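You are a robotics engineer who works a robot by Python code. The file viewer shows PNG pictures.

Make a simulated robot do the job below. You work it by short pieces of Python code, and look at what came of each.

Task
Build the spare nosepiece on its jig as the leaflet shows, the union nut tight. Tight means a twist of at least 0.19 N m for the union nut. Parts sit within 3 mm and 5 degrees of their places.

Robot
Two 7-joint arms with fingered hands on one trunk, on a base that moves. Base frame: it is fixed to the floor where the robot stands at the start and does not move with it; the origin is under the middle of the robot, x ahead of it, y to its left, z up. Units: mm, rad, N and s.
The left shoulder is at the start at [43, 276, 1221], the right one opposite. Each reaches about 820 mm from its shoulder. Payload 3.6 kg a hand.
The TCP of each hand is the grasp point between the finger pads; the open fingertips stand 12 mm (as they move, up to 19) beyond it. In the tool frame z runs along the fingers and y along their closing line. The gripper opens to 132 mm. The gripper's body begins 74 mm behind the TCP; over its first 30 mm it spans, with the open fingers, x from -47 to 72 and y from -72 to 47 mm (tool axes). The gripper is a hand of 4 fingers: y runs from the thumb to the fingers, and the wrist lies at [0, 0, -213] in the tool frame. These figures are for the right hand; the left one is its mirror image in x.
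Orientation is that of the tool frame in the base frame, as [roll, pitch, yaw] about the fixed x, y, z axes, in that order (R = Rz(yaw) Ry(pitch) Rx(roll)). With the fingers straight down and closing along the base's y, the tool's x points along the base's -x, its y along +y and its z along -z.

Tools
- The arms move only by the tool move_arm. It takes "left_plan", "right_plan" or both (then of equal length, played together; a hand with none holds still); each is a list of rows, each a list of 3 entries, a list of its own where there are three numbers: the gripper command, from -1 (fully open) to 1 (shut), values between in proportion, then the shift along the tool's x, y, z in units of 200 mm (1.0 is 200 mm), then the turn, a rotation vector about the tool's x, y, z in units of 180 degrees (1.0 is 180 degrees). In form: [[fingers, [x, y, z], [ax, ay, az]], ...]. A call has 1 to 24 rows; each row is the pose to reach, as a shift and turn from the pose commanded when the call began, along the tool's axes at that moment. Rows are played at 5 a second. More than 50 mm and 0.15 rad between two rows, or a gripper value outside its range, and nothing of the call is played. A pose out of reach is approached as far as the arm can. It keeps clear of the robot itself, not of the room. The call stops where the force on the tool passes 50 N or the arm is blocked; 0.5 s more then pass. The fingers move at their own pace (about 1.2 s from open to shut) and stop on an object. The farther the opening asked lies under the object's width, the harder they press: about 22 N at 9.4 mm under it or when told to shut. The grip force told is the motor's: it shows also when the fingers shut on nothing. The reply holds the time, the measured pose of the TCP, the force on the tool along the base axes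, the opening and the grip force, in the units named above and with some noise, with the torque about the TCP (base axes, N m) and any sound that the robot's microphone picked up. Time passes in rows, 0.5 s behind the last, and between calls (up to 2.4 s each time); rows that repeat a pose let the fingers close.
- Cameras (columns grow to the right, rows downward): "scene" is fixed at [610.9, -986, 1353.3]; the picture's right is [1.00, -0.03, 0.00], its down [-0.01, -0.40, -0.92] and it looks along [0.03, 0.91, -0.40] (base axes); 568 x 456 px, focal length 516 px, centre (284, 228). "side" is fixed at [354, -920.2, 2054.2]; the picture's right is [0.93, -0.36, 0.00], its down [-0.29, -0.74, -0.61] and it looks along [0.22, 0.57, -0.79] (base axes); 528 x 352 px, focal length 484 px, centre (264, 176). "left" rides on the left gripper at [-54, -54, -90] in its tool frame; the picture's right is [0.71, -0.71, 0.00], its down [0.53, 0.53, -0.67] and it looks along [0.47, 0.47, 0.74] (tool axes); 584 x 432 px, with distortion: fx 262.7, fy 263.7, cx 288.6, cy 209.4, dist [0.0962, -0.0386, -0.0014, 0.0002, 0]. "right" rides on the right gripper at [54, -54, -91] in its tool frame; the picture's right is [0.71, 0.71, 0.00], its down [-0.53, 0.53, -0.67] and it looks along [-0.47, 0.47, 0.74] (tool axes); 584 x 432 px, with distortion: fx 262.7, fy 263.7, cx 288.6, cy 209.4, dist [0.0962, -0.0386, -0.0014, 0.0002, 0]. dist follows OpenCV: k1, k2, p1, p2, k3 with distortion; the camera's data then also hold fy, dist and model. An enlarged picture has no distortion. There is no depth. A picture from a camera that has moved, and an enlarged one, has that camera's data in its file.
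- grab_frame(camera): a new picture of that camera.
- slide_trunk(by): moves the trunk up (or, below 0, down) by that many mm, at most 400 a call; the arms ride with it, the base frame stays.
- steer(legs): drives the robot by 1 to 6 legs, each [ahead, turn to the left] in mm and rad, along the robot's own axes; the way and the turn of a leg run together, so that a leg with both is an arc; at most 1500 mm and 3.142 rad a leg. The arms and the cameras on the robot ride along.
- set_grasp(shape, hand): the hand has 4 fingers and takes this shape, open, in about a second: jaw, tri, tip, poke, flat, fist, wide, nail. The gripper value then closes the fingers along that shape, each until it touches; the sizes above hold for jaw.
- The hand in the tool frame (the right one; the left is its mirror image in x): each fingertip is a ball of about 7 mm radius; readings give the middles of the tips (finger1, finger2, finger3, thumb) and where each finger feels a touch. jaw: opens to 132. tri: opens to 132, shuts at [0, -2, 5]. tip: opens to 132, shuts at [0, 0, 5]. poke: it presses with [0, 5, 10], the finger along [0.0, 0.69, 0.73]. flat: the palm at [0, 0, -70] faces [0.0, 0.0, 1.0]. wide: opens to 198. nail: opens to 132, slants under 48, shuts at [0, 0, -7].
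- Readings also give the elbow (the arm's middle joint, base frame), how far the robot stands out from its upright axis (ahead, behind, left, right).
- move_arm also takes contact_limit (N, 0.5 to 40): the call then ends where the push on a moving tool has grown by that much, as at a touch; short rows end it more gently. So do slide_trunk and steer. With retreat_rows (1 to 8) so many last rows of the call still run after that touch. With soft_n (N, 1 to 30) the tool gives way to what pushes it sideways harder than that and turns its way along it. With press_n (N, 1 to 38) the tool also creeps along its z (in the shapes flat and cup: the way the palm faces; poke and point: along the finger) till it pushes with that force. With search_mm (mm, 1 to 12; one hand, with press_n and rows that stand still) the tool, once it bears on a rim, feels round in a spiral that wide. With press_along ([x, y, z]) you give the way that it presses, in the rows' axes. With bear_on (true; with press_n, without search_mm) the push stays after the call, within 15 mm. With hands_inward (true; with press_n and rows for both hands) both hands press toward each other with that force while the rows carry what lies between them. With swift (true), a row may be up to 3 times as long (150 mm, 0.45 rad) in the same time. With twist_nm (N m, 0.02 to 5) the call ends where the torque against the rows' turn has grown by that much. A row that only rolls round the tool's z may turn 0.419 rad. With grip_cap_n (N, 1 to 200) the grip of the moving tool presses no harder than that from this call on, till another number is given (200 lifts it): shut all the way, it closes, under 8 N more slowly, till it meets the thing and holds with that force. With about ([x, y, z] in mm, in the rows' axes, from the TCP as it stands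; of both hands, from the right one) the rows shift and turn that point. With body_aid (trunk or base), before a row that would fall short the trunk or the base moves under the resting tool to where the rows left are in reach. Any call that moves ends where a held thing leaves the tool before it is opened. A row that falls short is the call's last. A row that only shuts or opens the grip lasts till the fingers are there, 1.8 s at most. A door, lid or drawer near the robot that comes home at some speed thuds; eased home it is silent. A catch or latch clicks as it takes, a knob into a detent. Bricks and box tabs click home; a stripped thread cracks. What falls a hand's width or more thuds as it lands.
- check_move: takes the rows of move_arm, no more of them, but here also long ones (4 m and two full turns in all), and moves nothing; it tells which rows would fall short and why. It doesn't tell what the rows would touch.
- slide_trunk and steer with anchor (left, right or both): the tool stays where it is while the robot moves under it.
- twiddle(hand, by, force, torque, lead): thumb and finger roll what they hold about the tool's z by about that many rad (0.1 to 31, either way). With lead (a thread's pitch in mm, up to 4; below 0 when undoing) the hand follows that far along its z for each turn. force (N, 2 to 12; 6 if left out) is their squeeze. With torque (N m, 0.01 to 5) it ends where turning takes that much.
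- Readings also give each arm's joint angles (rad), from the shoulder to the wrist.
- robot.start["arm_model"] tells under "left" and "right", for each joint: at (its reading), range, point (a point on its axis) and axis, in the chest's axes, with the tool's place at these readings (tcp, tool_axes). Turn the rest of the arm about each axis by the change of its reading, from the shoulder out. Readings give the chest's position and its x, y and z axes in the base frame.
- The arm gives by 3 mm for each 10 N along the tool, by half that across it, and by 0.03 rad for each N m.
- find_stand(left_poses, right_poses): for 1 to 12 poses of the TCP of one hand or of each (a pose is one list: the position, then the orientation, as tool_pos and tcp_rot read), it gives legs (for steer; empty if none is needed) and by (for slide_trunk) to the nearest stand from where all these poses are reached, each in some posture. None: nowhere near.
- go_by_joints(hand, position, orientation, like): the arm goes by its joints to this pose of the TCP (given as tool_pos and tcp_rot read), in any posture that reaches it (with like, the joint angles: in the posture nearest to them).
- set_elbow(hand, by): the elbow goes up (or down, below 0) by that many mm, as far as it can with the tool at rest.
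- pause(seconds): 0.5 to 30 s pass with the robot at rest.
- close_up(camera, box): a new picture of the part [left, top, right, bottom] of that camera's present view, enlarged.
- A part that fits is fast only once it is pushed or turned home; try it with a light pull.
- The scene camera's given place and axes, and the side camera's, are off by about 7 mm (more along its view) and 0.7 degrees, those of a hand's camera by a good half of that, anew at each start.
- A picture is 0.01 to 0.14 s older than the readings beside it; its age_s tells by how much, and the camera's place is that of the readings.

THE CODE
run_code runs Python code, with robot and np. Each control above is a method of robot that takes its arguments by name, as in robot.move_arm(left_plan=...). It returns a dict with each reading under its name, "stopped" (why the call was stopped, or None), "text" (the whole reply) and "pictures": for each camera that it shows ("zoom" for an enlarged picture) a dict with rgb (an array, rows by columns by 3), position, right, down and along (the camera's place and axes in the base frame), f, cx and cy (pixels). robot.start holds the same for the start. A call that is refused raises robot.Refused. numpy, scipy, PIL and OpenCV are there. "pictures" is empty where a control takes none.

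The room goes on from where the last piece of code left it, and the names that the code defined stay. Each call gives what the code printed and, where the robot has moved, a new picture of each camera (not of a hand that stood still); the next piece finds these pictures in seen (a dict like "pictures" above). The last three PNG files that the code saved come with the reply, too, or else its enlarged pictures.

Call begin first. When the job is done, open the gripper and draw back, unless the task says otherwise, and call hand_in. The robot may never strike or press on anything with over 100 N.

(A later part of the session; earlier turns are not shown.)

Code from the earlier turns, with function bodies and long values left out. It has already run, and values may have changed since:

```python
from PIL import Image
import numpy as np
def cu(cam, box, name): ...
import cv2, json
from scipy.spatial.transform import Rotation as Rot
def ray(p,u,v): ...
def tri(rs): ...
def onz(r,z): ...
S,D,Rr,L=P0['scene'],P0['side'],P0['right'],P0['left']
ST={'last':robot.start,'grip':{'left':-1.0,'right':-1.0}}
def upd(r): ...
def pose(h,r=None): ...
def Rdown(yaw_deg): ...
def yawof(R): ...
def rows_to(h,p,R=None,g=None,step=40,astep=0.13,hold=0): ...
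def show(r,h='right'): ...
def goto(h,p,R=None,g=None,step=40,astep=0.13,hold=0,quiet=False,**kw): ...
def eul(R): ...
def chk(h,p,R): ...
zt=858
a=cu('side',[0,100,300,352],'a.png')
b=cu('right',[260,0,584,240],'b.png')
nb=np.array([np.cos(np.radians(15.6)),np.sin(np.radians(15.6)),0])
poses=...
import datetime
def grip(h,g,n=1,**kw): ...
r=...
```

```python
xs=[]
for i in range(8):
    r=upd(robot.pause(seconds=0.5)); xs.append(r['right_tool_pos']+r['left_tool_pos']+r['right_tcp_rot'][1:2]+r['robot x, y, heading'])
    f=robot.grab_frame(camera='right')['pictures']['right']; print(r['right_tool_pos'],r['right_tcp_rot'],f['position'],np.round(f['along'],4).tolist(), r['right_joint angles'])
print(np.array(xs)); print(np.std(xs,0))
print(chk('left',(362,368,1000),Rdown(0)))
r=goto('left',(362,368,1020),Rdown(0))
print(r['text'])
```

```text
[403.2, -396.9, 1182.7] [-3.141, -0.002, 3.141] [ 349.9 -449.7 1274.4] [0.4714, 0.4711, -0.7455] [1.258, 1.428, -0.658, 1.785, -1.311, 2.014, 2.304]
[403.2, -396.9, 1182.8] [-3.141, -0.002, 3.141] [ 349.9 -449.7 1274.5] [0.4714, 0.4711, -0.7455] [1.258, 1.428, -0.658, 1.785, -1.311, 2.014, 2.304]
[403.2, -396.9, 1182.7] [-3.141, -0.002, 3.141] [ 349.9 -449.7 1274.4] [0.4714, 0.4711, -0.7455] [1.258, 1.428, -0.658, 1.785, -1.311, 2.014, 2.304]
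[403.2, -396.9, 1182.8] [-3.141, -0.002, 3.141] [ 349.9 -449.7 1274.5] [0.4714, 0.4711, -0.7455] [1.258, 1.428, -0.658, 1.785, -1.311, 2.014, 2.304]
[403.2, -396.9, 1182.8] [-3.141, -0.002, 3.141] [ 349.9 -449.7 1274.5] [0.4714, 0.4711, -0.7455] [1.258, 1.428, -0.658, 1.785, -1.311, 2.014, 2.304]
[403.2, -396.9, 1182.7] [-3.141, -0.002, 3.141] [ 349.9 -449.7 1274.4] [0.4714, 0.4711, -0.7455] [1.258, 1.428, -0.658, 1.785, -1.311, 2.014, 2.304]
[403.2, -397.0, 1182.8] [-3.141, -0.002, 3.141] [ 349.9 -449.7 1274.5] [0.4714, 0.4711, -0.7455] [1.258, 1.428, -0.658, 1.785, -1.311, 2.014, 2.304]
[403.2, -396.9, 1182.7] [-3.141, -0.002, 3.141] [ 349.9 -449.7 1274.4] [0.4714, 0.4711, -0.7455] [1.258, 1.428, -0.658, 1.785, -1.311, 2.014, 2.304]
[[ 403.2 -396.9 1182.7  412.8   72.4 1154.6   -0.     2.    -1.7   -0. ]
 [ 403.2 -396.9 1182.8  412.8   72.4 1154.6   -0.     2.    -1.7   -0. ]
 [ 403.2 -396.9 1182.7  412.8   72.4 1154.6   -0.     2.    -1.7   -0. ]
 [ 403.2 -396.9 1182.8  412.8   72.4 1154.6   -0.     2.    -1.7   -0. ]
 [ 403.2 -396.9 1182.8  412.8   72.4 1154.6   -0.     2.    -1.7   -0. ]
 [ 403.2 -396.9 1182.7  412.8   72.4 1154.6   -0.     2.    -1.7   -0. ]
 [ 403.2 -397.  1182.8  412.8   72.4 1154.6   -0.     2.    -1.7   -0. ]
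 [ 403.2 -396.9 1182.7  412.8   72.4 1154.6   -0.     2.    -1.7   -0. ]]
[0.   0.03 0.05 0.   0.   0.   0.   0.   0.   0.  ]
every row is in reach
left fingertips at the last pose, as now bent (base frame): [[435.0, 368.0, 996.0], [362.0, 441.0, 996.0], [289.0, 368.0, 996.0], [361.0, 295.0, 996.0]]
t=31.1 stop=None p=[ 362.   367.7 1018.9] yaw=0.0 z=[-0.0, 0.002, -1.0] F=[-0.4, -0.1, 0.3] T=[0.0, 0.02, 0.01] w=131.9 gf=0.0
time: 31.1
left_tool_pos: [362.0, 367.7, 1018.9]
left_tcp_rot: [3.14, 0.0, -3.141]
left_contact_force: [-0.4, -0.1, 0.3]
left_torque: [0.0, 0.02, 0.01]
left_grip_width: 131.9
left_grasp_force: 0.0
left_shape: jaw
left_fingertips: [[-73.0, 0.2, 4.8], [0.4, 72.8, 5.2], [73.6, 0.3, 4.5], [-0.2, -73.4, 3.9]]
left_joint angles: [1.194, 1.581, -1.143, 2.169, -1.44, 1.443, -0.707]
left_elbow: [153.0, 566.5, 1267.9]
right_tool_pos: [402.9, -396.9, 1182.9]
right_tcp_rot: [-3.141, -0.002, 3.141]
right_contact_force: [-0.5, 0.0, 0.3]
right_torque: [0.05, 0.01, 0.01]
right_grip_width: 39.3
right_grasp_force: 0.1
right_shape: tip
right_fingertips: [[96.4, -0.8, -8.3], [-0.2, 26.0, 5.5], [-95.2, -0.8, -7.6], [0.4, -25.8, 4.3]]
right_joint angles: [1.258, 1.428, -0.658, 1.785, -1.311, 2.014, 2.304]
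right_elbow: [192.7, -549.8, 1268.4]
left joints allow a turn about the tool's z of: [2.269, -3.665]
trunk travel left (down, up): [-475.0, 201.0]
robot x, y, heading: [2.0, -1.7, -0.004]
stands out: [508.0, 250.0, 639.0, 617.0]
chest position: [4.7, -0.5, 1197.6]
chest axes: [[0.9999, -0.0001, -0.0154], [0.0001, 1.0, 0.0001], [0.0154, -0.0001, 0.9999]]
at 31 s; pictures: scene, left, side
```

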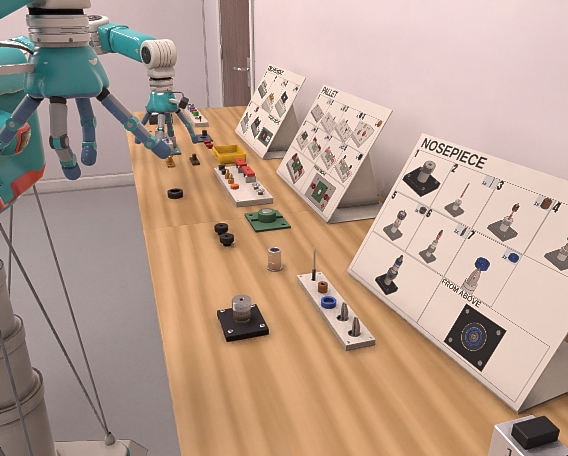

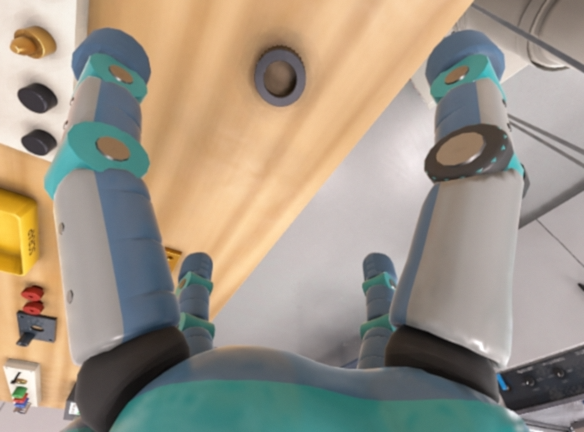

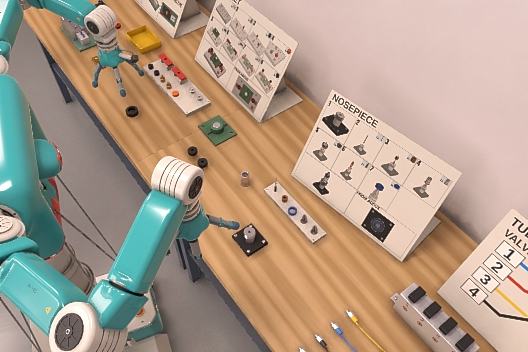

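```python
CAL={k:np.zeros(6) for k in ('left','right','scene','side')}
def camRT(p,cal=None):
    R=np.array([p['right'],p['down'],p['along']],float).T
    u,s,vt=np.linalg.svd(R); R=u@vt
    o=np.array(p['position'],float)
    if cal is None: cal=CAL.get(p.get('cam'),np.zeros(6))
    return R@Rot.from_rotvec(cal[3:]).as_matrix(), o+R@cal[:3]
def proj(p,X,cal=None):
    R,o=camRT(p,cal); Y=(np.atleast_2d(X)-o)@R
    x=Y[:,0]/Y[:,2]; y=Y[:,1]/Y[:,2]
    if p.get('dist') is not None:
        k1,k2,p1,p2,k3=p['dist']; r2=x*x+y*y; s=1+k1*r2+k2*r2*r2+k3*r2**3
        x,y=x*s+2*p1*x*y+p2*(r2+2*x*x), y*s+p1*(r2+2*y*y)+2*p2*x*y
    return np.c_[p['f']*x+p['cx'],p.get('fy',p['f'])*y+p['cy']]
def ray(p,u,v,cal=None):
    if p.get('dist') is not None:
        K=np.array([[p['f'],0,p['cx']],[0,p.get('fy',p['f']),p['cy']],[0,0,1]],float)
        xy=cv2.undistortPoints(np.array([[[u,v]]],float),K,np.array(p['dist'],float))[0,0]
    else: xy=np.array([(u-p['cx'])/p['f'],(v-p['cy'])/p['f']])
    R,o=camRT(p,cal); d=R@np.r_[xy,1]
    return o,d/np.linalg.norm(d)
def frame(cam):
    p=dict(robot.grab_frame(camera=cam)['pictures'][cam]); p['cam']=cam; return p
def zoom(cam,X,mm=60,name=None,minw=None):
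    f=frame(cam); H,W=f['rgb'].shape[:2]
    uv=proj(f,X)[0]; R,o=camRT(f); dist=(np.array(X)-o)@R[:,2]
    h=max(mm*f['f']/dist,H/6.5); w=h*W/H
    h=min(h,H-1); w=min(w,W-1)
    u=np.clip(uv[0],w/2,W-w/2); v=np.clip(uv[1],h/2,H-h/2)
    box=[int(round(t)) for t in (u-w/2,v-h/2,u+w/2,v+h/2)]
    p=dict(robot.close_up(camera=cam,box=box)['pictures']['zoom']); p['cam']=cam
    if cam in('left','right'): p['tcp']=pose(cam)
    if name: Image.fromarray(p['rgb']).save(name)
    return p
def sheet(ims,name,cols=2):
    ims=[i['rgb'] if isinstance(i,dict) else i for i in ims]
    H=max(i.shape[0] for i in ims);W=max(i.shape[1] for i in ims);n=len(ims);rows=(n+cols-1)//cols
    out=np.zeros((rows*H,min(cols,n)*W,3),np.uint8)
    for k,i in enumerate(ims): out[(k//cols)*H:(k//cols)*H+i.shape[0],(k%cols)*W:(k%cols)*W+i.shape[1]]=i
    Image.fromarray(out).save(name)
f=frame('left'); L['cam']='left'
nut0,e=tri([ray(f,280,77),ray(L,190,200)]); print(nut0,e)
VN=[]
for dp,yaw in [((0,0,100),0),((0,0,50),0),((0,0,50),60),((0,0,50),120),((0,0,100),-45),((0,0,50),-100)]:
    r=goto('left',nut0+dp,Rdown(yaw),hold=2)
    v=zoom('left',nut0,70); VN.append(v)
    p,R=v['tcp']; Rc,o=camRT(v)
    print('  cam in tool',R.T@(o-p), np.round((R.T@Rc).T.ravel(),4).tolist())
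sheet(VN,'a.png',3)
```

```text
[374.12 366.17 872.08] [0.033930638774399724, 0.03393063877436512]
t=32.8 stop=None p=[375.7 366.5 975.3] yaw=0.0 z=[-0.0, 0.002, -1.0] F=[-0.4, -0.2, 0.6] T=[-0.02, 0.02, -0.02] w=131.9 gf=0.0
  cam in tool [-53.47 -53.19 -89.68] [0.7082, -0.7061, 0.0002, 0.5261, 0.5275, -0.6671, 0.4709, 0.4725, 0.745]
t=33.6 stop=None p=[371.5 365.  921.6] yaw=0.0 z=[-0.0, 0.002, -1.0] F=[-1.2, -0.4, 1.3] T=[-0.02, 0.03, -0.01] w=131.9 gf=0.0
  cam in tool [-55.47 -52.39 -89.48] [0.707, -0.7072, 0.0003, 0.5264, 0.526, -0.668, 0.4723, 0.4725, 0.7441]
t=36.1 stop=None p=[377.5 367.5 923.3] yaw=60.0 z=[0.001, -0.007, -1.0] F=[-0.5, 0.4, 0.6] T=[0.01, 0.01, -0.03] w=131.9 gf=0.0
  cam in tool [-53.91 -52.21 -88.49] [0.7073, -0.7069, 0.0003, 0.5258, 0.5258, -0.6686, 0.4725, 0.473, 0.7436]
t=38.4 stop=None p=[371.3 364.9 921.2] yaw=120.0 z=[-0.004, -0.001, -1.0] F=[-0.3, -0.1, 0.1] T=[0.01, 0.01, 0.02] w=131.9 gf=0.1
  cam in tool [-55.72 -54.36 -89.64] [0.7072, -0.707, -0.0015, 0.525, 0.5266, -0.6686, 0.4735, 0.472, 0.7436]
t=44.2 stop=None p=[373.8 365.4 972.4] yaw=-44.8 z=[0.003, 0.003, -1.0] F=[-0.4, 0.2, -0.1] T=[-0.02, -0.01, -0.02] w=131.9 gf=0.0
  cam in tool [-53.52 -53.92 -90.39] [0.7067, -0.7075, 0.0018, 0.5272, 0.5249, -0.6682, 0.4718, 0.4731, 0.744]
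t=46.2 stop=None p=[373.4 366.3 920.9] yaw=-100.0 z=[-0.005, -0.003, -1.0] F=[-0.1, 0.6, -0.4] T=[-0.06, 0.01, -0.03] w=131.9 gf=0.0
  cam in tool [-53.45 -53.19 -90.34] [0.7079, -0.7063, 0.0012, 0.5262, 0.5262, -0.6679, 0.4711, 0.4735, 0.7442]
at 46 s; pictures: scene, left, side, a.png
```

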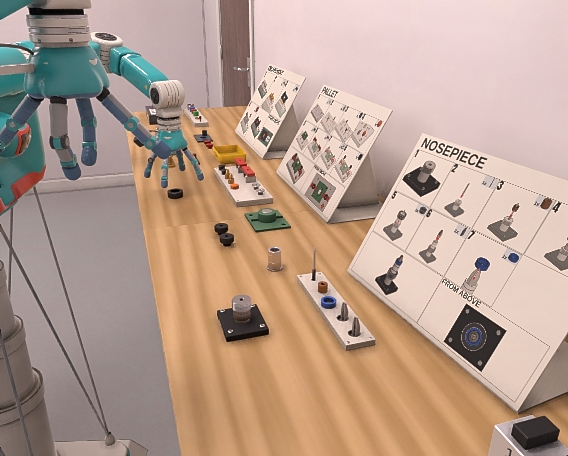

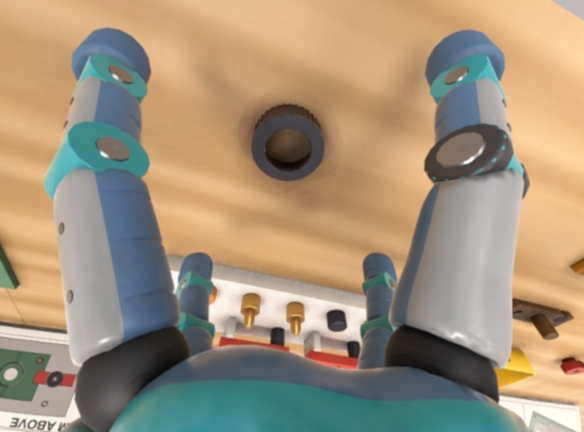

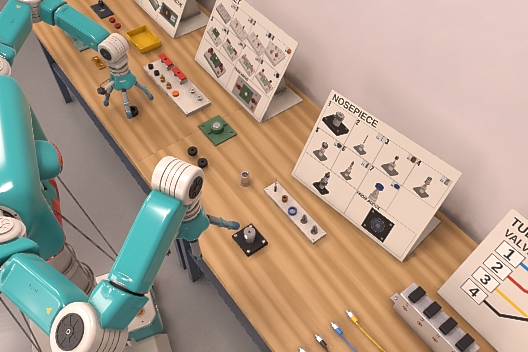

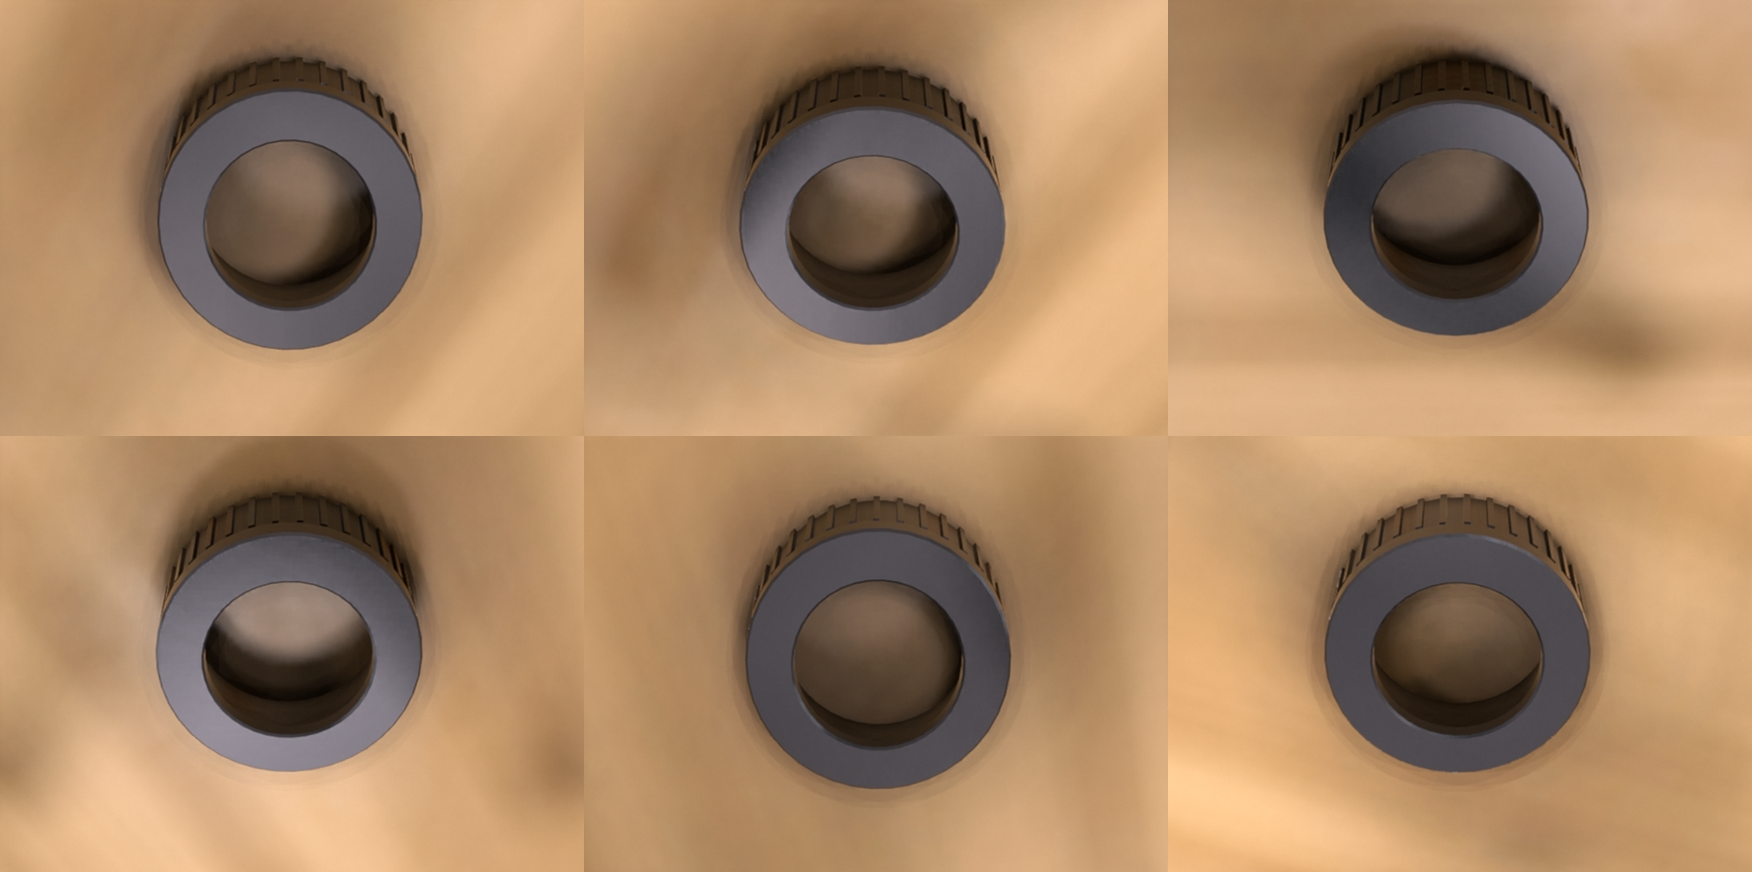

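```python
from scipy.optimize import least_squares
from scipy.ndimage import map_coordinates, gaussian_filter
def circ(c,r,n=72,ax=(0,0,1)):
    ax=np.array(ax,float);ax/=np.linalg.norm(ax);e1=np.cross([0,1,0],ax);e1/=np.linalg.norm(e1);e2=np.cross(ax,e1)
    t=np.linspace(0,2*np.pi,n,endpoint=False)
    return np.array(c)+r*(np.outer(np.cos(t),e1)+np.outer(np.sin(t),e2))
def rays(p,uv,cal=None):
    R,o=camRT(p,cal); uv=np.atleast_2d(uv)
    d=np.c_[(uv[:,0]-p['cx'])/p['f'],(uv[:,1]-p['cy'])/p['f'],np.ones(len(uv))]@R.T
    return o,d
def plane_pts(p,uv,z,cal=None):
    o,d=rays(p,uv,cal); return o+d*((z-o[2])/d[:,2])[:,None]
def nut_edges(v):
    im=v['rgb'].astype(float); m=(gaussian_filter((im[...,2]-im[...,0])/(im.sum(2)+20),1.0)>-0.035).astype(np.uint8)
    cs,h=cv2.findContours(m,cv2.RETR_CCOMP,cv2.CHAIN_APPROX_NONE)
    cs=sorted(cs,key=lambda c:-cv2.contourArea(c))
    return [c[::6,0,:].astype(float) for c in cs[:2]]
EN=[nut_edges(v) for v in VN]
def res(x,per=False):
    out=[]
    for v,(eo,ei) in zip(VN,EN):
        for e,rr in((eo,x[3]),(ei,x[4])):
            P=plane_pts(v,e+0.5,x[2],x[5:11]); out.append(np.linalg.norm(P[:,:2]-x[:2],axis=1)-rr)
    return np.concatenate(out+[x[5:8]/4*0.5,x[8:11]/0.007*0.5])
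s=least_squares(res,np.r_[nut0,21,13,np.zeros(6)],loss='soft_l1',f_scale=0.2,x_scale=np.r_[np.ones(8),[0.003]*3])
print(s.x[:8],s.x[8:]*1000,np.std(s.fun))
def fitc(P):
    A=np.c_[2*P[:,0],2*P[:,1],np.ones(len(P))];b=(P[:,:2]**2).sum(1);q=np.linalg.lstsq(A,b,rcond=None)[0]
    return q[:2],np.sqrt(q[2]+q[0]**2+q[1]**2)
for v,(eo,ei) in zip(VN,EN): print(fitc(plane_pts(v,eo+.5,s.x[2],s.x[5:])),fitc(plane_pts(v,ei+.5,s.x[2],s.x[5:])))
```

```text
[373.94 366.68 893.26  20.79  13.81   5.67  11.25 -14.63] [ -3.03 -39.92  28.98] 0.31298262147870126
(array([374.17, 366.7 ]), np.float64(20.741692909795447)) (array([374.1 , 366.74]), np.float64(13.812433581439407))
(array([373.3 , 366.95]), np.float64(20.895770405590596)) (array([373.23, 366.97]), np.float64(13.887160663670299))
(array([374.29, 366.78]), np.float64(20.669613103519236)) (array([374.15, 366.77]), np.float64(13.756133514603128))
(array([374.  , 366.61]), np.float64(20.83961228072341)) (array([374.  , 366.57]), np.float64(13.79159569539346))
(array([373.73, 366.77]), np.float64(20.80625473740332)) (array([373.71, 366.82]), np.float64(13.848608722420813))
(array([373.98, 366.3 ]), np.float64(20.723376275360707)) (array([374.  , 366.34]), np.float64(13.808616674999096))
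at 46 s; pictures: none, as the robot has not moved
```

```python
def res2(x,views):
    out=[]
    for v,(eo,ei) in zip(views,EN):
        c,r=fitc(plane_pts(v,eo+.5,x[2],x[4:10])); 
        out+=list((c-x[:2])/0.3)+[(r-x[3])/0.05]
    return np.r_[out,x[4:7]/2.5,x[7:10]/0.004]
def viaTCP(v):
    w=dict(v); p,R=v['tcp']; sg=-1 if v['cam']=='left' else 1
    w['position']=p+R@np.array([54*sg,-53.5,-90]); return w
for views in (VN,[viaTCP(v) for v in VN]):
    s=least_squares(res2,np.r_[nut0,21,np.zeros(6)],args=(views,),x_scale=np.r_[np.ones(7),[0.003]*3])
    print(s.x[:7],s.x[7:]*1000); print(s.fun[:-6].reshape(-1,3)*[.3,.3,.05])
```

```text
[373.81 366.65 875.28  20.7    0.77  -0.62  -0.67] [-0.99 -2.07 -1.68]
[[ 0.17 -0.19 -0.02]
 [-0.5   0.45  0.1 ]
 [ 0.46 -0.   -0.12]
 [ 0.01  0.03  0.05]
 [-0.33  0.19  0.04]
 [ 0.19 -0.48 -0.07]]
[373.74 365.77 876.9   20.56  -0.76   0.02  -0.66] [0.41 4.79 4.45]
[[ 0.74  0.09  0.01]
 [-1.61  0.28  0.11]
 [ 1.23  0.45  0.05]
 [-0.01 -0.71  0.04]
 [ 0.16  0.53 -0.02]
 [-0.52 -0.65 -0.19]]
at 46 s; pictures: none, as the robot has not moved
```

```python
CAL['left']=least_squares(res2,np.r_[nut0,21,np.zeros(6)],args=(VN,),x_scale=np.r_[np.ones(7),[0.003]*3]).x[4:]
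def Mnom(h):
    sg=1 if h=='right' else -1
    a=np.array([-0.4723*sg,0.4723,0.7442]); r=np.array([1,sg,0])/np.sqrt(2); a/=np.linalg.norm(a)
    return np.array([r,np.cross(a,r),a]).T
MOUNT={'left':np.array([-54,-53.6,-90.]),'right':np.array([53.8,-53.6,-91.])}
MLOG={'left':[],'right':[]}
def campose(h,f=None):
    f=f or frame(h); Rc,o=camRT(f,np.zeros(6)); R=Rc@Mnom(h).T
    return o-R@MOUNT[h],R
_pose_read=pose
def pose(h,r=None):
    if r is not None: return _pose_read(h,r)
    f=frame(h); p,R=campose(h,f); p2,R2=_pose_read(h)
    MLOG[h].append(np.r_[R.T@(p2-p),Rot.from_matrix(R.T@R2).as_rotvec()*1000])
    return p,R
def show(r,h='right'):
    p,R=pose(h)
    print(f"t={r['time']} stop={r['stopped']} p={p} yaw={yawof(R):.1f} z={np.round(R[:,2],3).tolist()} F={r.get(h+'_mean force',r[h+'_contact_force'])} T={r[h+'_torque']} w={r[h+'_grip_width']} gf={r[h+'_grasp_force']}")
nut=np.array([373.8,366.65,875.3])
r=goto('left',[nut[0],nut[1],905],Rdown(0),g=0.0,hold=2)
r=goto('left',[nut[0],nut[1],882],Rdown(0),hold=1)
r=goto('left',[nut[0],nut[1],864],Rdown(0),step=1.5,contact_limit=2)
print(r['text'])
v=zoom('left',nut,90,'a.png')
```

```text
t=49.5 stop=None p=[374.29 365.41 905.41] yaw=0.1 z=[-0.003, -0.003, -1.0] F=[-0.32, -0.11, 0.0] T=[-0.02, 0.03, -0.01] w=65.4 gf=0.1
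t=50.3 stop=None p=[372.45 366.31 881.58] yaw=-0.1 z=[0.005, 0.005, -1.0] F=[0.5, 0.5, -0.3] T=[-0.01, 0.0, 0.02] w=65.4 gf=0.0
t=52.4 stop=stopped in row 8 (left hand): the force on the tool changed by as much as was asked; the commanded pose now lies on the row's line, as far along as the tool got p=[374.2  367.57 872.96] yaw=-0.1 z=[0.002, 0.005, -1.0] F=[0.8, 0.1, 1.4] T=[0.02, 0.05, -0.01] w=65.5 gf=0.0
time: 52.4
left_tool_pos: [374.7, 365.9, 872.6]
left_tcp_rot: [3.137, 0.003, 3.139]
left_contact_force: [0.8, 0.1, 1.4]
left_torque: [0.02, 0.05, -0.01]
left_grip_width: 65.5
left_grasp_force: 0.0
left_shape: jaw
left_fingertips: [[-38.8, -0.5, 4.7], [0.2, 39.1, 5.0], [39.5, 0.5, 4.6], [0.5, -39.2, 4.6]]
left_touch: [-, -, [40.3, -1.9, 13.2], -]
left_joint angles: [0.894, 1.367, -1.215, 2.035, -1.791, 1.244, -0.679]
left_elbow: [181.7, 559.5, 1187.7]
right_tool_pos: [402.9, -397.1, 1182.8]
right_tcp_rot: [-3.141, -0.002, 3.141]
right_contact_force: [-0.6, -0.6, 0.1]
right_torque: [0.01, -0.03, 0.04]
right_grip_width: 39.3
right_grasp_force: 0.1
right_shape: tip
right_fingertips: [[96.4, -0.8, -8.3], [-0.2, 26.0, 5.5], [-95.2, -0.8, -7.6], [0.4, -25.8, 4.3]]
right_joint angles: [1.251, 1.429, -0.658, 1.789, -1.314, 2.009, 2.304]
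right_elbow: [193.3, -545.3, 1267.6]
left joints allow a turn about the tool's z of: [2.269, -3.665]
trunk travel left (down, up): [-477.0, 198.0]
robot x, y, heading: [2.0, -1.7, -0.004]
stands out: [508.0, 250.0, 629.0, 617.0]
chest position: [3.8, -0.3, 1201.1]
chest axes: [[0.9999, 0.0, -0.015], [0.0, 1.0, 0.0001], [0.015, -0.0001, 0.9999]]
stopped in row 8 (left hand): the force on the tool changed by as much as was asked; the commanded pose now lies on the row's line, as far along as the tool got
at 52 s; pictures: scene, left, side, a.png
```

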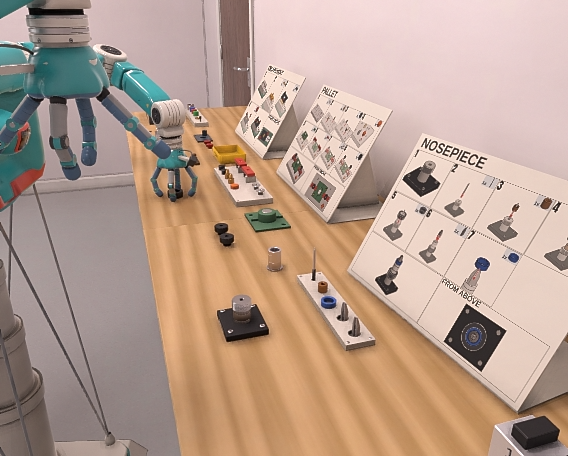

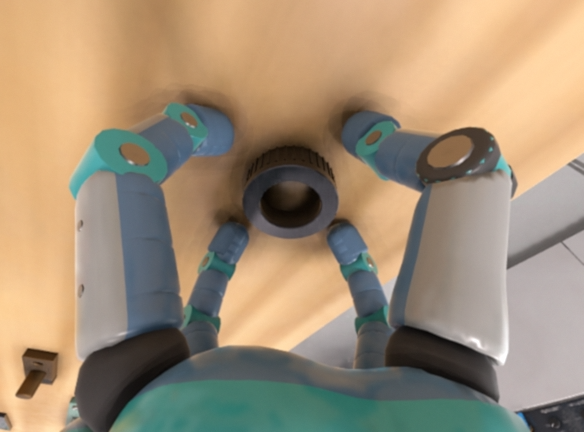

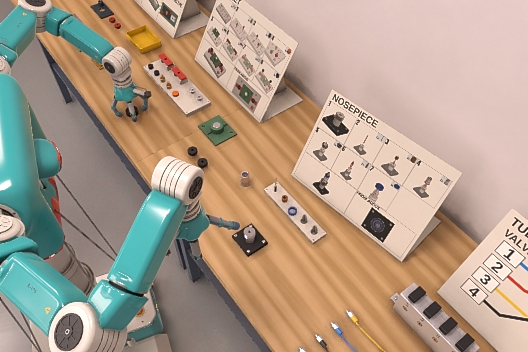

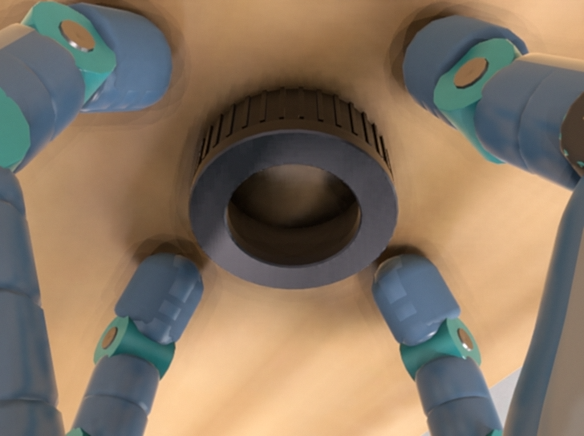

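```python
def rel(h,d,rz=0,g=None,n=None,hold=0,quiet=False,**kw):
    # shift in base axes from the commanded pose, rz in deg about base +z
    p0,R0=pose(h)
    if g is None: g=ST['grip'][h]
    ST['grip'][h]=g
    dt=R0.T@np.array(d,float); w=R0.T@np.array([0,0,np.radians(rz)])
    if n is None: n=int(max(1,np.ceil(np.linalg.norm(dt)/40),np.ceil(np.linalg.norm(w)/0.13)))
    rows=[[float(g),(dt*(i+1)/n/200).tolist(),(w*(i+1)/n/np.pi).tolist()] for i in range(n)]
    r=upd(robot.move_arm(**{h+'_plan':rows+[rows[-1]]*hold},**kw))
    if not quiet: show(r,h)
    return r
r=rel('left',[0,-0.5,1.5])
r=grip('left',1.0,3,grip_cap_n=10); show(r,'left'); print(r['left_fingertips'],r.get('left_touch'))
r=rel('left',[0,0,24],n=3)
r=rel('left',[0,0,100],hold=2); print(r['left_fingertips'],r.get('left_touch'))
v=zoom('left',pose('left')[0],70,'a.png')
```

```text
t=52.8 stop=None p=[373.77 367.43 873.16] yaw=-0.1 z=[0.002, 0.005, -1.0] F=[0.2, 0.3, -0.3] T=[-0.01, 0.01, -0.02] w=65.5 gf=0.0
t=54.8 stop=None p=[373.97 367.82 873.29] yaw=-0.1 z=[0.003, 0.005, -1.0] F=[0.01, -0.13, -0.01] T=[0.0, -0.01, 0.0] w=38.3 gf=9.7
[[-23.6, 0.0, 5.5], [-0.1, 24.0, 5.3], [25.8, -0.3, 5.3], [0.2, -24.6, 5.3]] [[-19.8, -0.2, 4.5], [0.4, 20.2, 5.1], [20.5, -0.6, 5.3], [-0.2, -21.8, 5.3]]
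t=55.7 stop=None p=[373.23 365.19 897.58] yaw=-0.2 z=[0.005, 0.004, -1.0] F=[0.0, 0.0, -1.4] T=[-0.03, 0.0, -0.03] w=37.9 gf=10.2
t=56.9 stop=None p=[372.35 367.22 997.66] yaw=0.4 z=[-0.003, 0.006, -1.0] F=[-0.39, 0.17, 0.13] T=[-0.03, -0.04, 0.0] w=38.2 gf=10.0
[[-23.6, 0.0, 5.5], [-0.1, 24.0, 5.3], [25.8, -0.3, 5.3], [0.2, -24.6, 5.3]] [[-19.6, 0.0, 4.8], [-0.6, 20.4, 4.8], [21.4, 0.3, 5.0], [-0.2, -21.7, 4.8]]
at 57 s; pictures: scene, left, side, a.png
```

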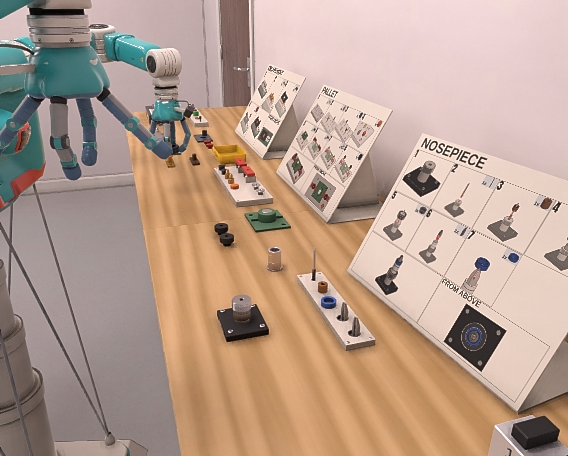

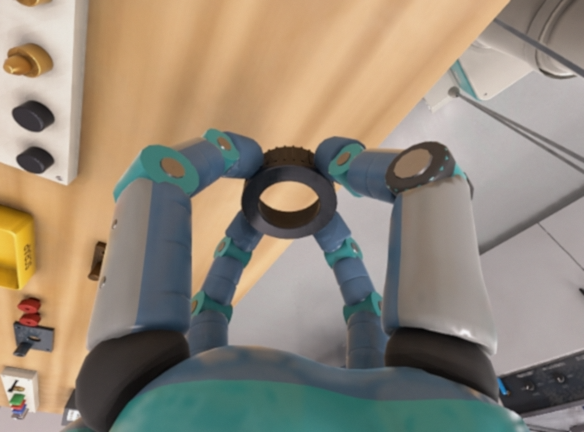

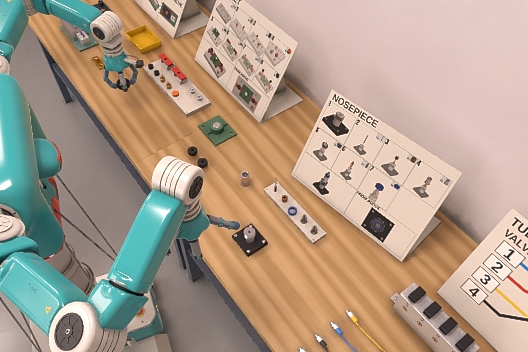

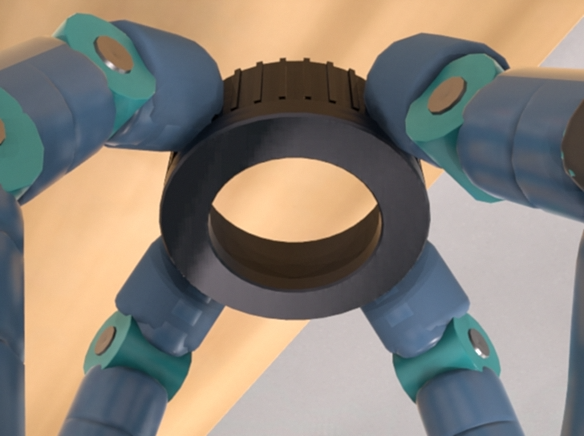

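```python
r=goto('left',[400,200,1130],Rdown(0))
r=upd(robot.set_grasp(shape='jaw',hand='right')); ST['grip']['right']=-1
fs=[]
for yaw in (90,180,250):
    r=goto('right',[403,-397,1183],Rdown(yaw)); fs.append(frame('right'))
sheet(fs,'a.png',3)
print(r['text'])
```

```text
t=58.1 stop=stopped in row 4 (left hand): the held thing left the tool; the commanded pose is now the measured one p=[ 382.45  303.17 1048.17] yaw=-0.1 z=[-0.003, 0.004, -1.0] F=[0.6, -0.2, -0.6] T=[-0.01, 0.01, 0.01] w=16.3 gf=0.0
t=62.2 stop=None p=[ 404.61 -397.03 1183.1 ] yaw=90.1 z=[0.003, -0.001, -1.0] F=[0.0, -0.5, -1.0] T=[-0.02, -0.02, -0.06] w=131.0 gf=0.0
t=65.2 stop=None p=[ 401.99 -397.03 1183.67] yaw=180.0 z=[-0.002, 0.003, -1.0] F=[-0.1, 0.1, -1.0] T=[0.01, -0.03, 0.0] w=131.0 gf=0.1
t=67.6 stop=None p=[ 401.41 -398.07 1182.86] yaw=-109.9 z=[-0.004, 0.0, -1.0] F=[0.3, 0.8, -0.3] T=[-0.03, 0.01, -0.05] w=131.0 gf=0.1
time: 67.6
left_tool_pos: [383.0, 303.9, 1047.1]
left_tcp_rot: [3.14, -0.003, 3.14]
left_contact_force: [-0.6, -0.7, 0.2]
left_torque: [0.0, 0.0, -0.02]
left_grip_width: 0.0
left_grasp_force: 10.1
left_shape: jaw
left_fingertips: [[-5.9, 0.3, 5.7], [0.4, 6.4, 7.0], [5.8, 0.4, 7.2], [-0.3, -6.2, 5.8]]
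left_joint angles: [1.264, 1.361, -1.044, 2.122, -1.421, 1.602, -0.525]
left_elbow: [214.1, 541.2, 1250.0]
right_tool_pos: [401.9, -399.0, 1180.8]
right_tcp_rot: [-3.137, 0.0, 1.225]
right_contact_force: [0.3, 0.8, -0.3]
right_torque: [-0.03, 0.01, -0.05]
right_grip_width: 131.0
right_grasp_force: 0.1
right_shape: jaw
right_fingertips: [[73.1, -0.1, 5.6], [0.3, 72.2, 5.5], [-72.4, -0.2, 5.0], [0.1, -71.8, 4.6]]
right_joint angles: [1.433, 1.515, -0.925, 1.798, -1.241, 1.894, -2.103]
right_elbow: [173.0, -550.0, 1296.0]
right joints allow a turn about the tool's z of: [5.061, -0.873]
trunk travel left (down, up): [-476.0, 200.0]
robot x, y, heading: [2.0, -1.7, -0.004]
stands out: [480.0, 250.0, 604.0, 617.0]
chest position: [4.3, -0.0, 1198.2]
chest axes: [[0.9999, 0.0, -0.0157], [0.0, 1.0, 0.0], [0.0157, 0.0, 0.9999]]
at 68 s; pictures: scene, right, left, side, a.png
```

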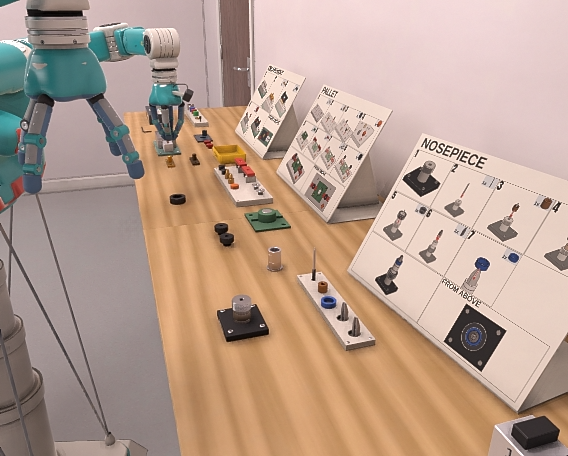

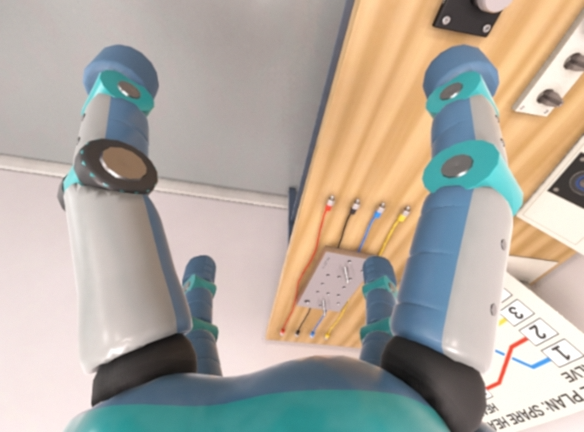

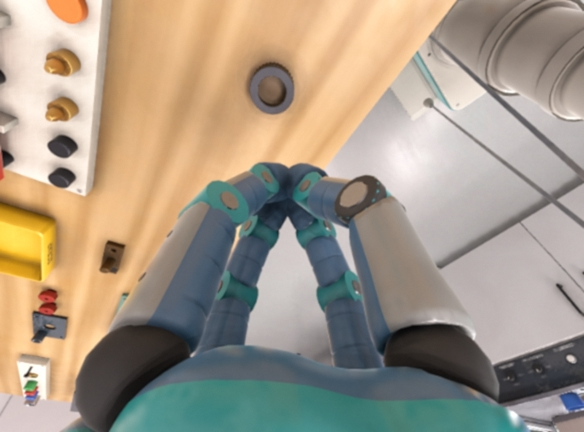

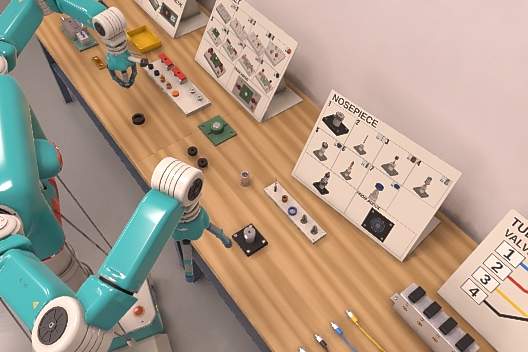

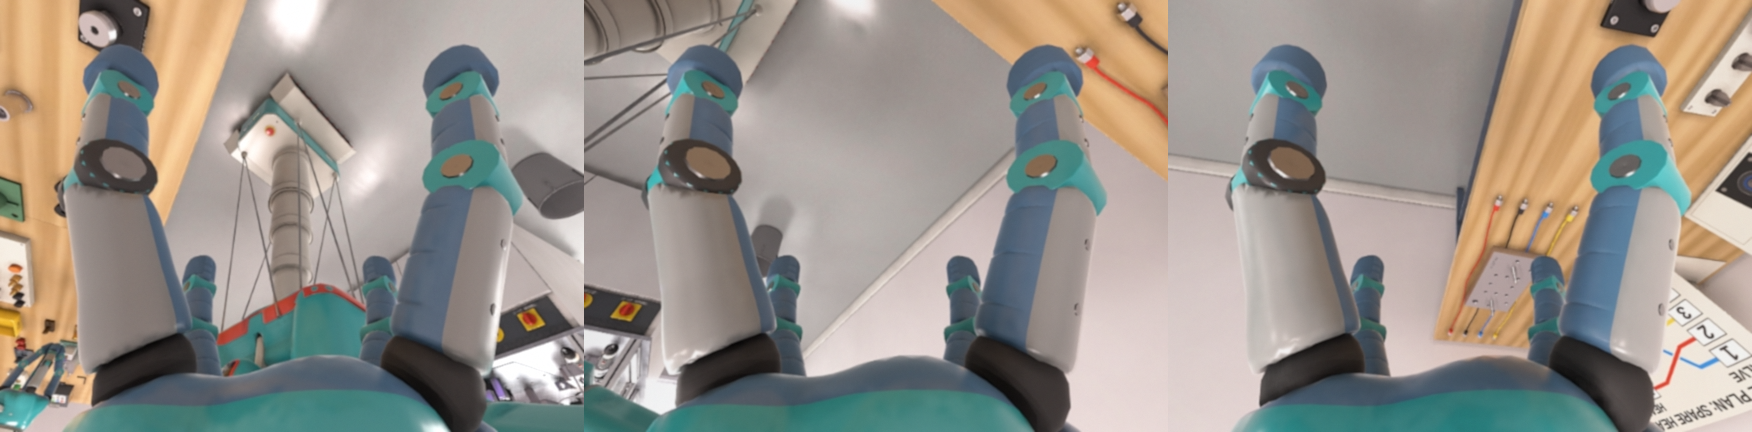

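```python
f=frame('left'); n1=onz(ray(f,271.5,89),875.3); print(n1)
v=zoom('left',n1,70); s_=zoom('scene',n1,120)
sheet([v,s_],'a.png')
eo,ei=nut_edges(v); print(fitc(plane_pts(v,eo+.5,875.3)),fitc(plane_pts(v,ei+.5,875.3)))
r=goto('right',[403,-397,1183],Rdown(60))
r=goto('left',[383,303,1130],Rdown(0),g=-0.2)
print(np.mean(MLOG['left'],0),np.std(MLOG['left'],0),np.mean(MLOG['right'],0))
```

```text
[388.82 321.66 875.3 ]
(array([386.63, 323.22]), np.float64(20.66634442150244)) (array([386.57, 323.29]), np.float64(13.814633470295112))
t=69.8 stop=None p=[ 401.65 -394.24 1179.9 ] yaw=-55.0 z=[0.001, -0.002, -1.0] F=[-0.2, -0.1, -0.8] T=[0.02, -0.01, 0.01] w=131.0 gf=0.0
t=71.0 stop=None p=[ 382.39  303.89 1130.3 ] yaw=-0.1 z=[-0.003, 0.002, -1.0] F=[0.6, 0.2, -0.2] T=[-0.01, 0.01, 0.0] w=79.2 gf=0.1
[-0.1  -0.48  0.19  0.7  -0.2   1.11] [0.5  1.14 0.46 0.79 0.71 1.43] [-0.07  0.04  1.03 -0.48  0.05  0.24]
at 71 s; pictures: scene, right, left, side, a.png
```

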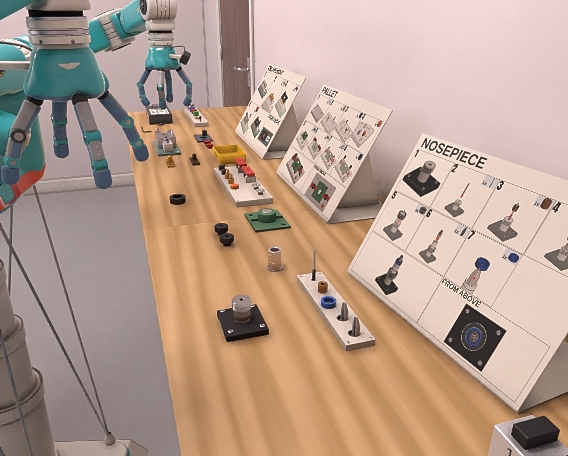

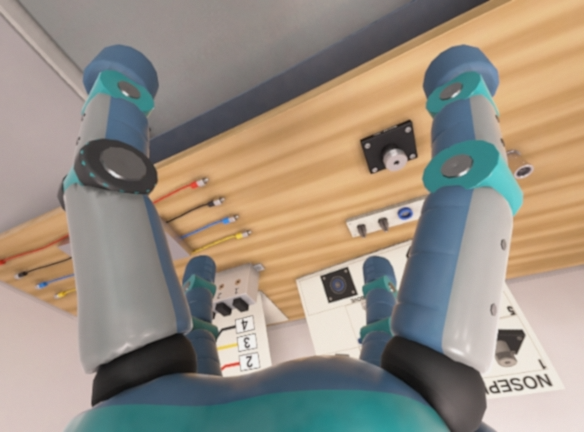

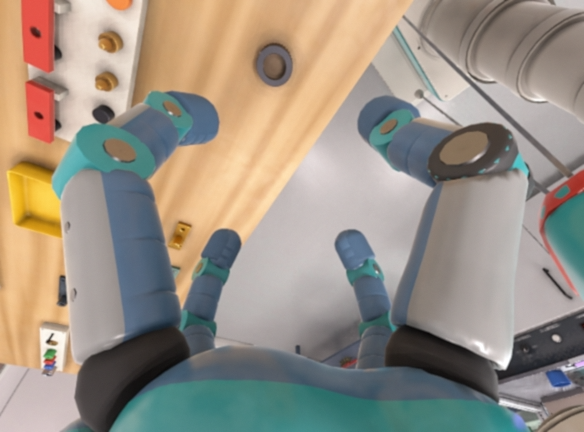

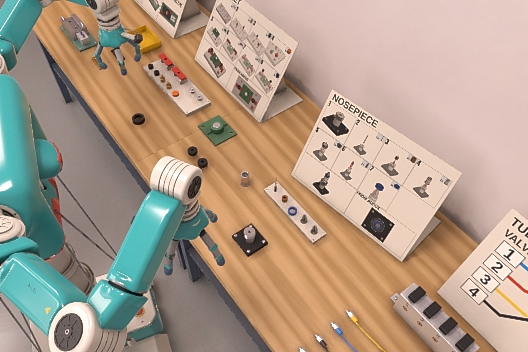

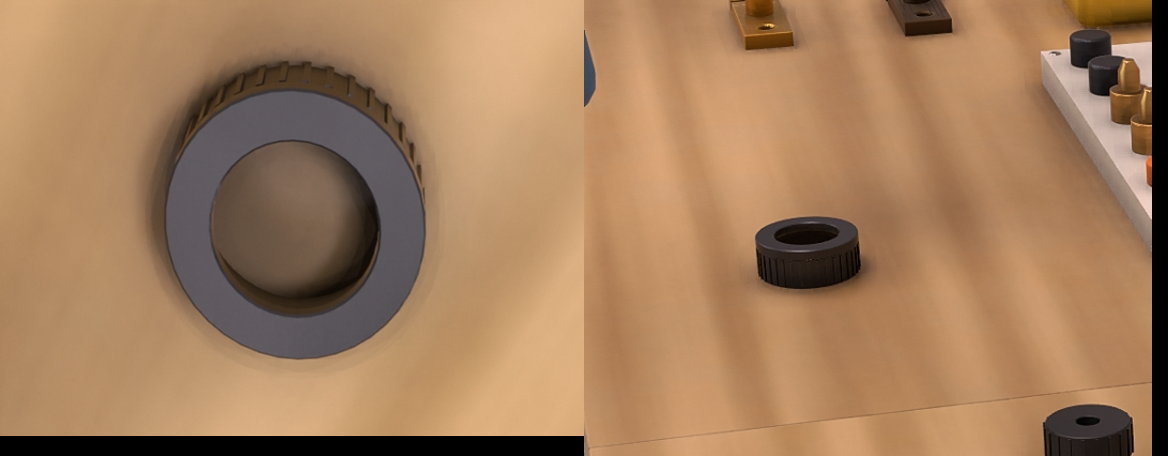

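```python
nut=np.array([386.6,323.2,875.3])
r=rel('right',[0,0,0],rz=-30); print([l for l in r['text'].split('\n') if 'allow' in l or 'short' in l or 'command' in l])
print([k for k in r.keys()])
```

```text
t=72.5 stop=None p=[ 402.37 -395.42 1181.01] yaw=-85.3 z=[0.004, -0.01, -1.0] F=[-0.7, -0.5, 0.5] T=[0.0, -0.01, 0.01] w=131.0 gf=0.1
["right joints allow a turn about the tool's z of: [5.585, -0.524]"]
['stopped', 'text', 'time', 'left_tool_pos', 'left_tcp_rot', 'left_contact_force', 'left_torque', 'left_grip_width', 'left_grasp_force', 'left_shape', 'left_fingertips', 'left_joint angles', 'left_elbow', 'right_tool_pos', 'right_tcp_rot', 'right_contact_force', 'right_torque', 'right_grip_width', 'right_grasp_force', 'right_shape', 'right_fingertips', 'right_joint angles', 'right_elbow', "right joints allow a turn about the tool's z of", 'trunk travel left (down, up)', 'robot x, y, heading', 'stands out', 'chest position', 'chest axes', 'pictures']
at 72 s; pictures: scene, right, side
```

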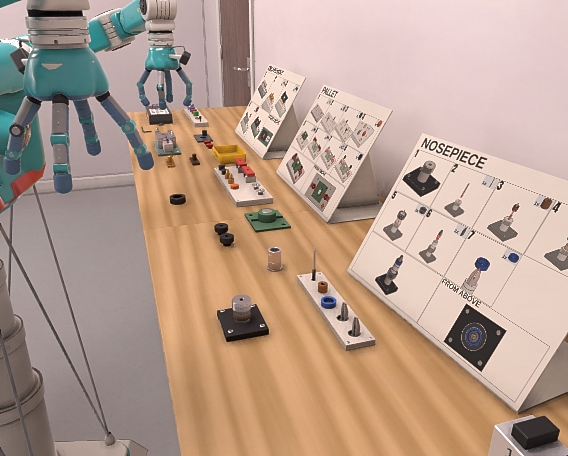

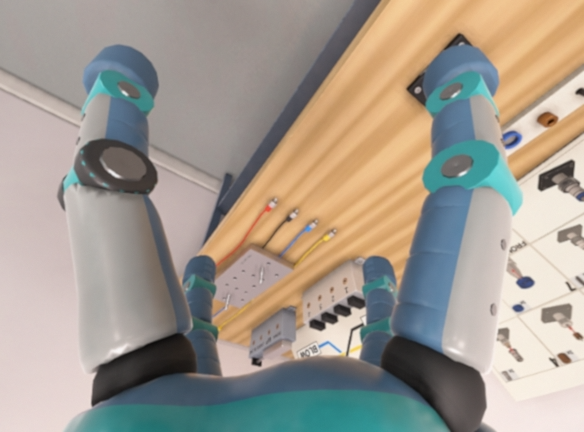

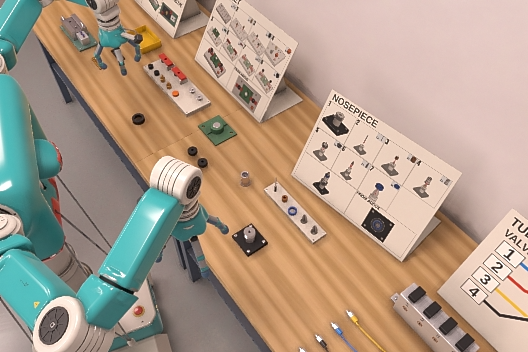

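```python
def roll(h,deg,quiet=True,**kw):
    a=-np.radians(deg); n=int(max(1,np.ceil(abs(a)/0.3)))
    r=upd(robot.move_arm(**{h+'_plan':[[float(ST['grip'][h]),[0,0,0],[0,0,a*(i+1)/n/np.pi]] for i in range(n)]},**kw))
    if not quiet: show(r,h)
    return r
r=roll('right',-200,quiet=False)
r=upd(robot.steer(legs=[[0,np.radians(-64.6)],[292,0],[0,np.radians(80.2)]],contact_limit=10))
print(r['text'])
```

```text
t=75.3 stop=None p=[ 402.3  -395.68 1182.19] yaw=75.0 z=[-0.0, -0.003, -1.0] F=[-0.2, 0.3, 0.5] T=[0.01, 0.02, -0.02] w=131.0 gf=0.1
time: 102.1
left_tool_pos: [416.1, 110.1, 1129.4]
left_tcp_rot: [-3.136, 0.002, -2.866]
left_contact_force: [-0.7, 1.2, -0.2]
left_torque: [0.01, -0.03, 0.01]
left_grip_width: 79.4
left_grasp_force: 0.0
left_shape: jaw
left_fingertips: [[-46.9, -0.1, 5.0], [0.1, 45.8, 4.8], [46.5, 0.1, 4.4], [-0.9, -45.8, 5.2]]
left_joint angles: [1.405, 1.375, -0.951, 2.047, -1.258, 1.759, -0.536]
left_elbow: [192.4, 282.1, 1280.6]
right_tool_pos: [627.1, -557.9, 1181.7]
right_tcp_rot: [-3.139, -0.002, -1.554]
right_contact_force: [0.4, 0.1, -0.2]
right_torque: [0.01, 0.01, 0.01]
right_grip_width: 131.0
right_grasp_force: 0.0
right_shape: jaw
right_fingertips: [[73.1, -0.1, 5.6], [0.3, 72.2, 5.5], [-72.4, -0.2, 5.0], [0.1, -71.8, 4.6]]
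right_joint angles: [1.576, 1.548, -1.119, 1.819, -1.208, 1.82, 0.944]
right_elbow: [445.1, -768.0, 1316.6]
trunk travel left (down, up): [-476.0, 200.0]
robot x, y, heading: [133.3, -287.9, 0.279]
stands out: [481.0, 258.0, 597.0, 618.0]
chest position: [138.0, -286.1, 1197.8]
chest axes: [[0.9616, 0.274, -0.0156], [-0.274, 0.9617, -0.0001], [0.015, 0.0044, 0.9999]]
at 102 s; pictures: scene, right, left, side
```

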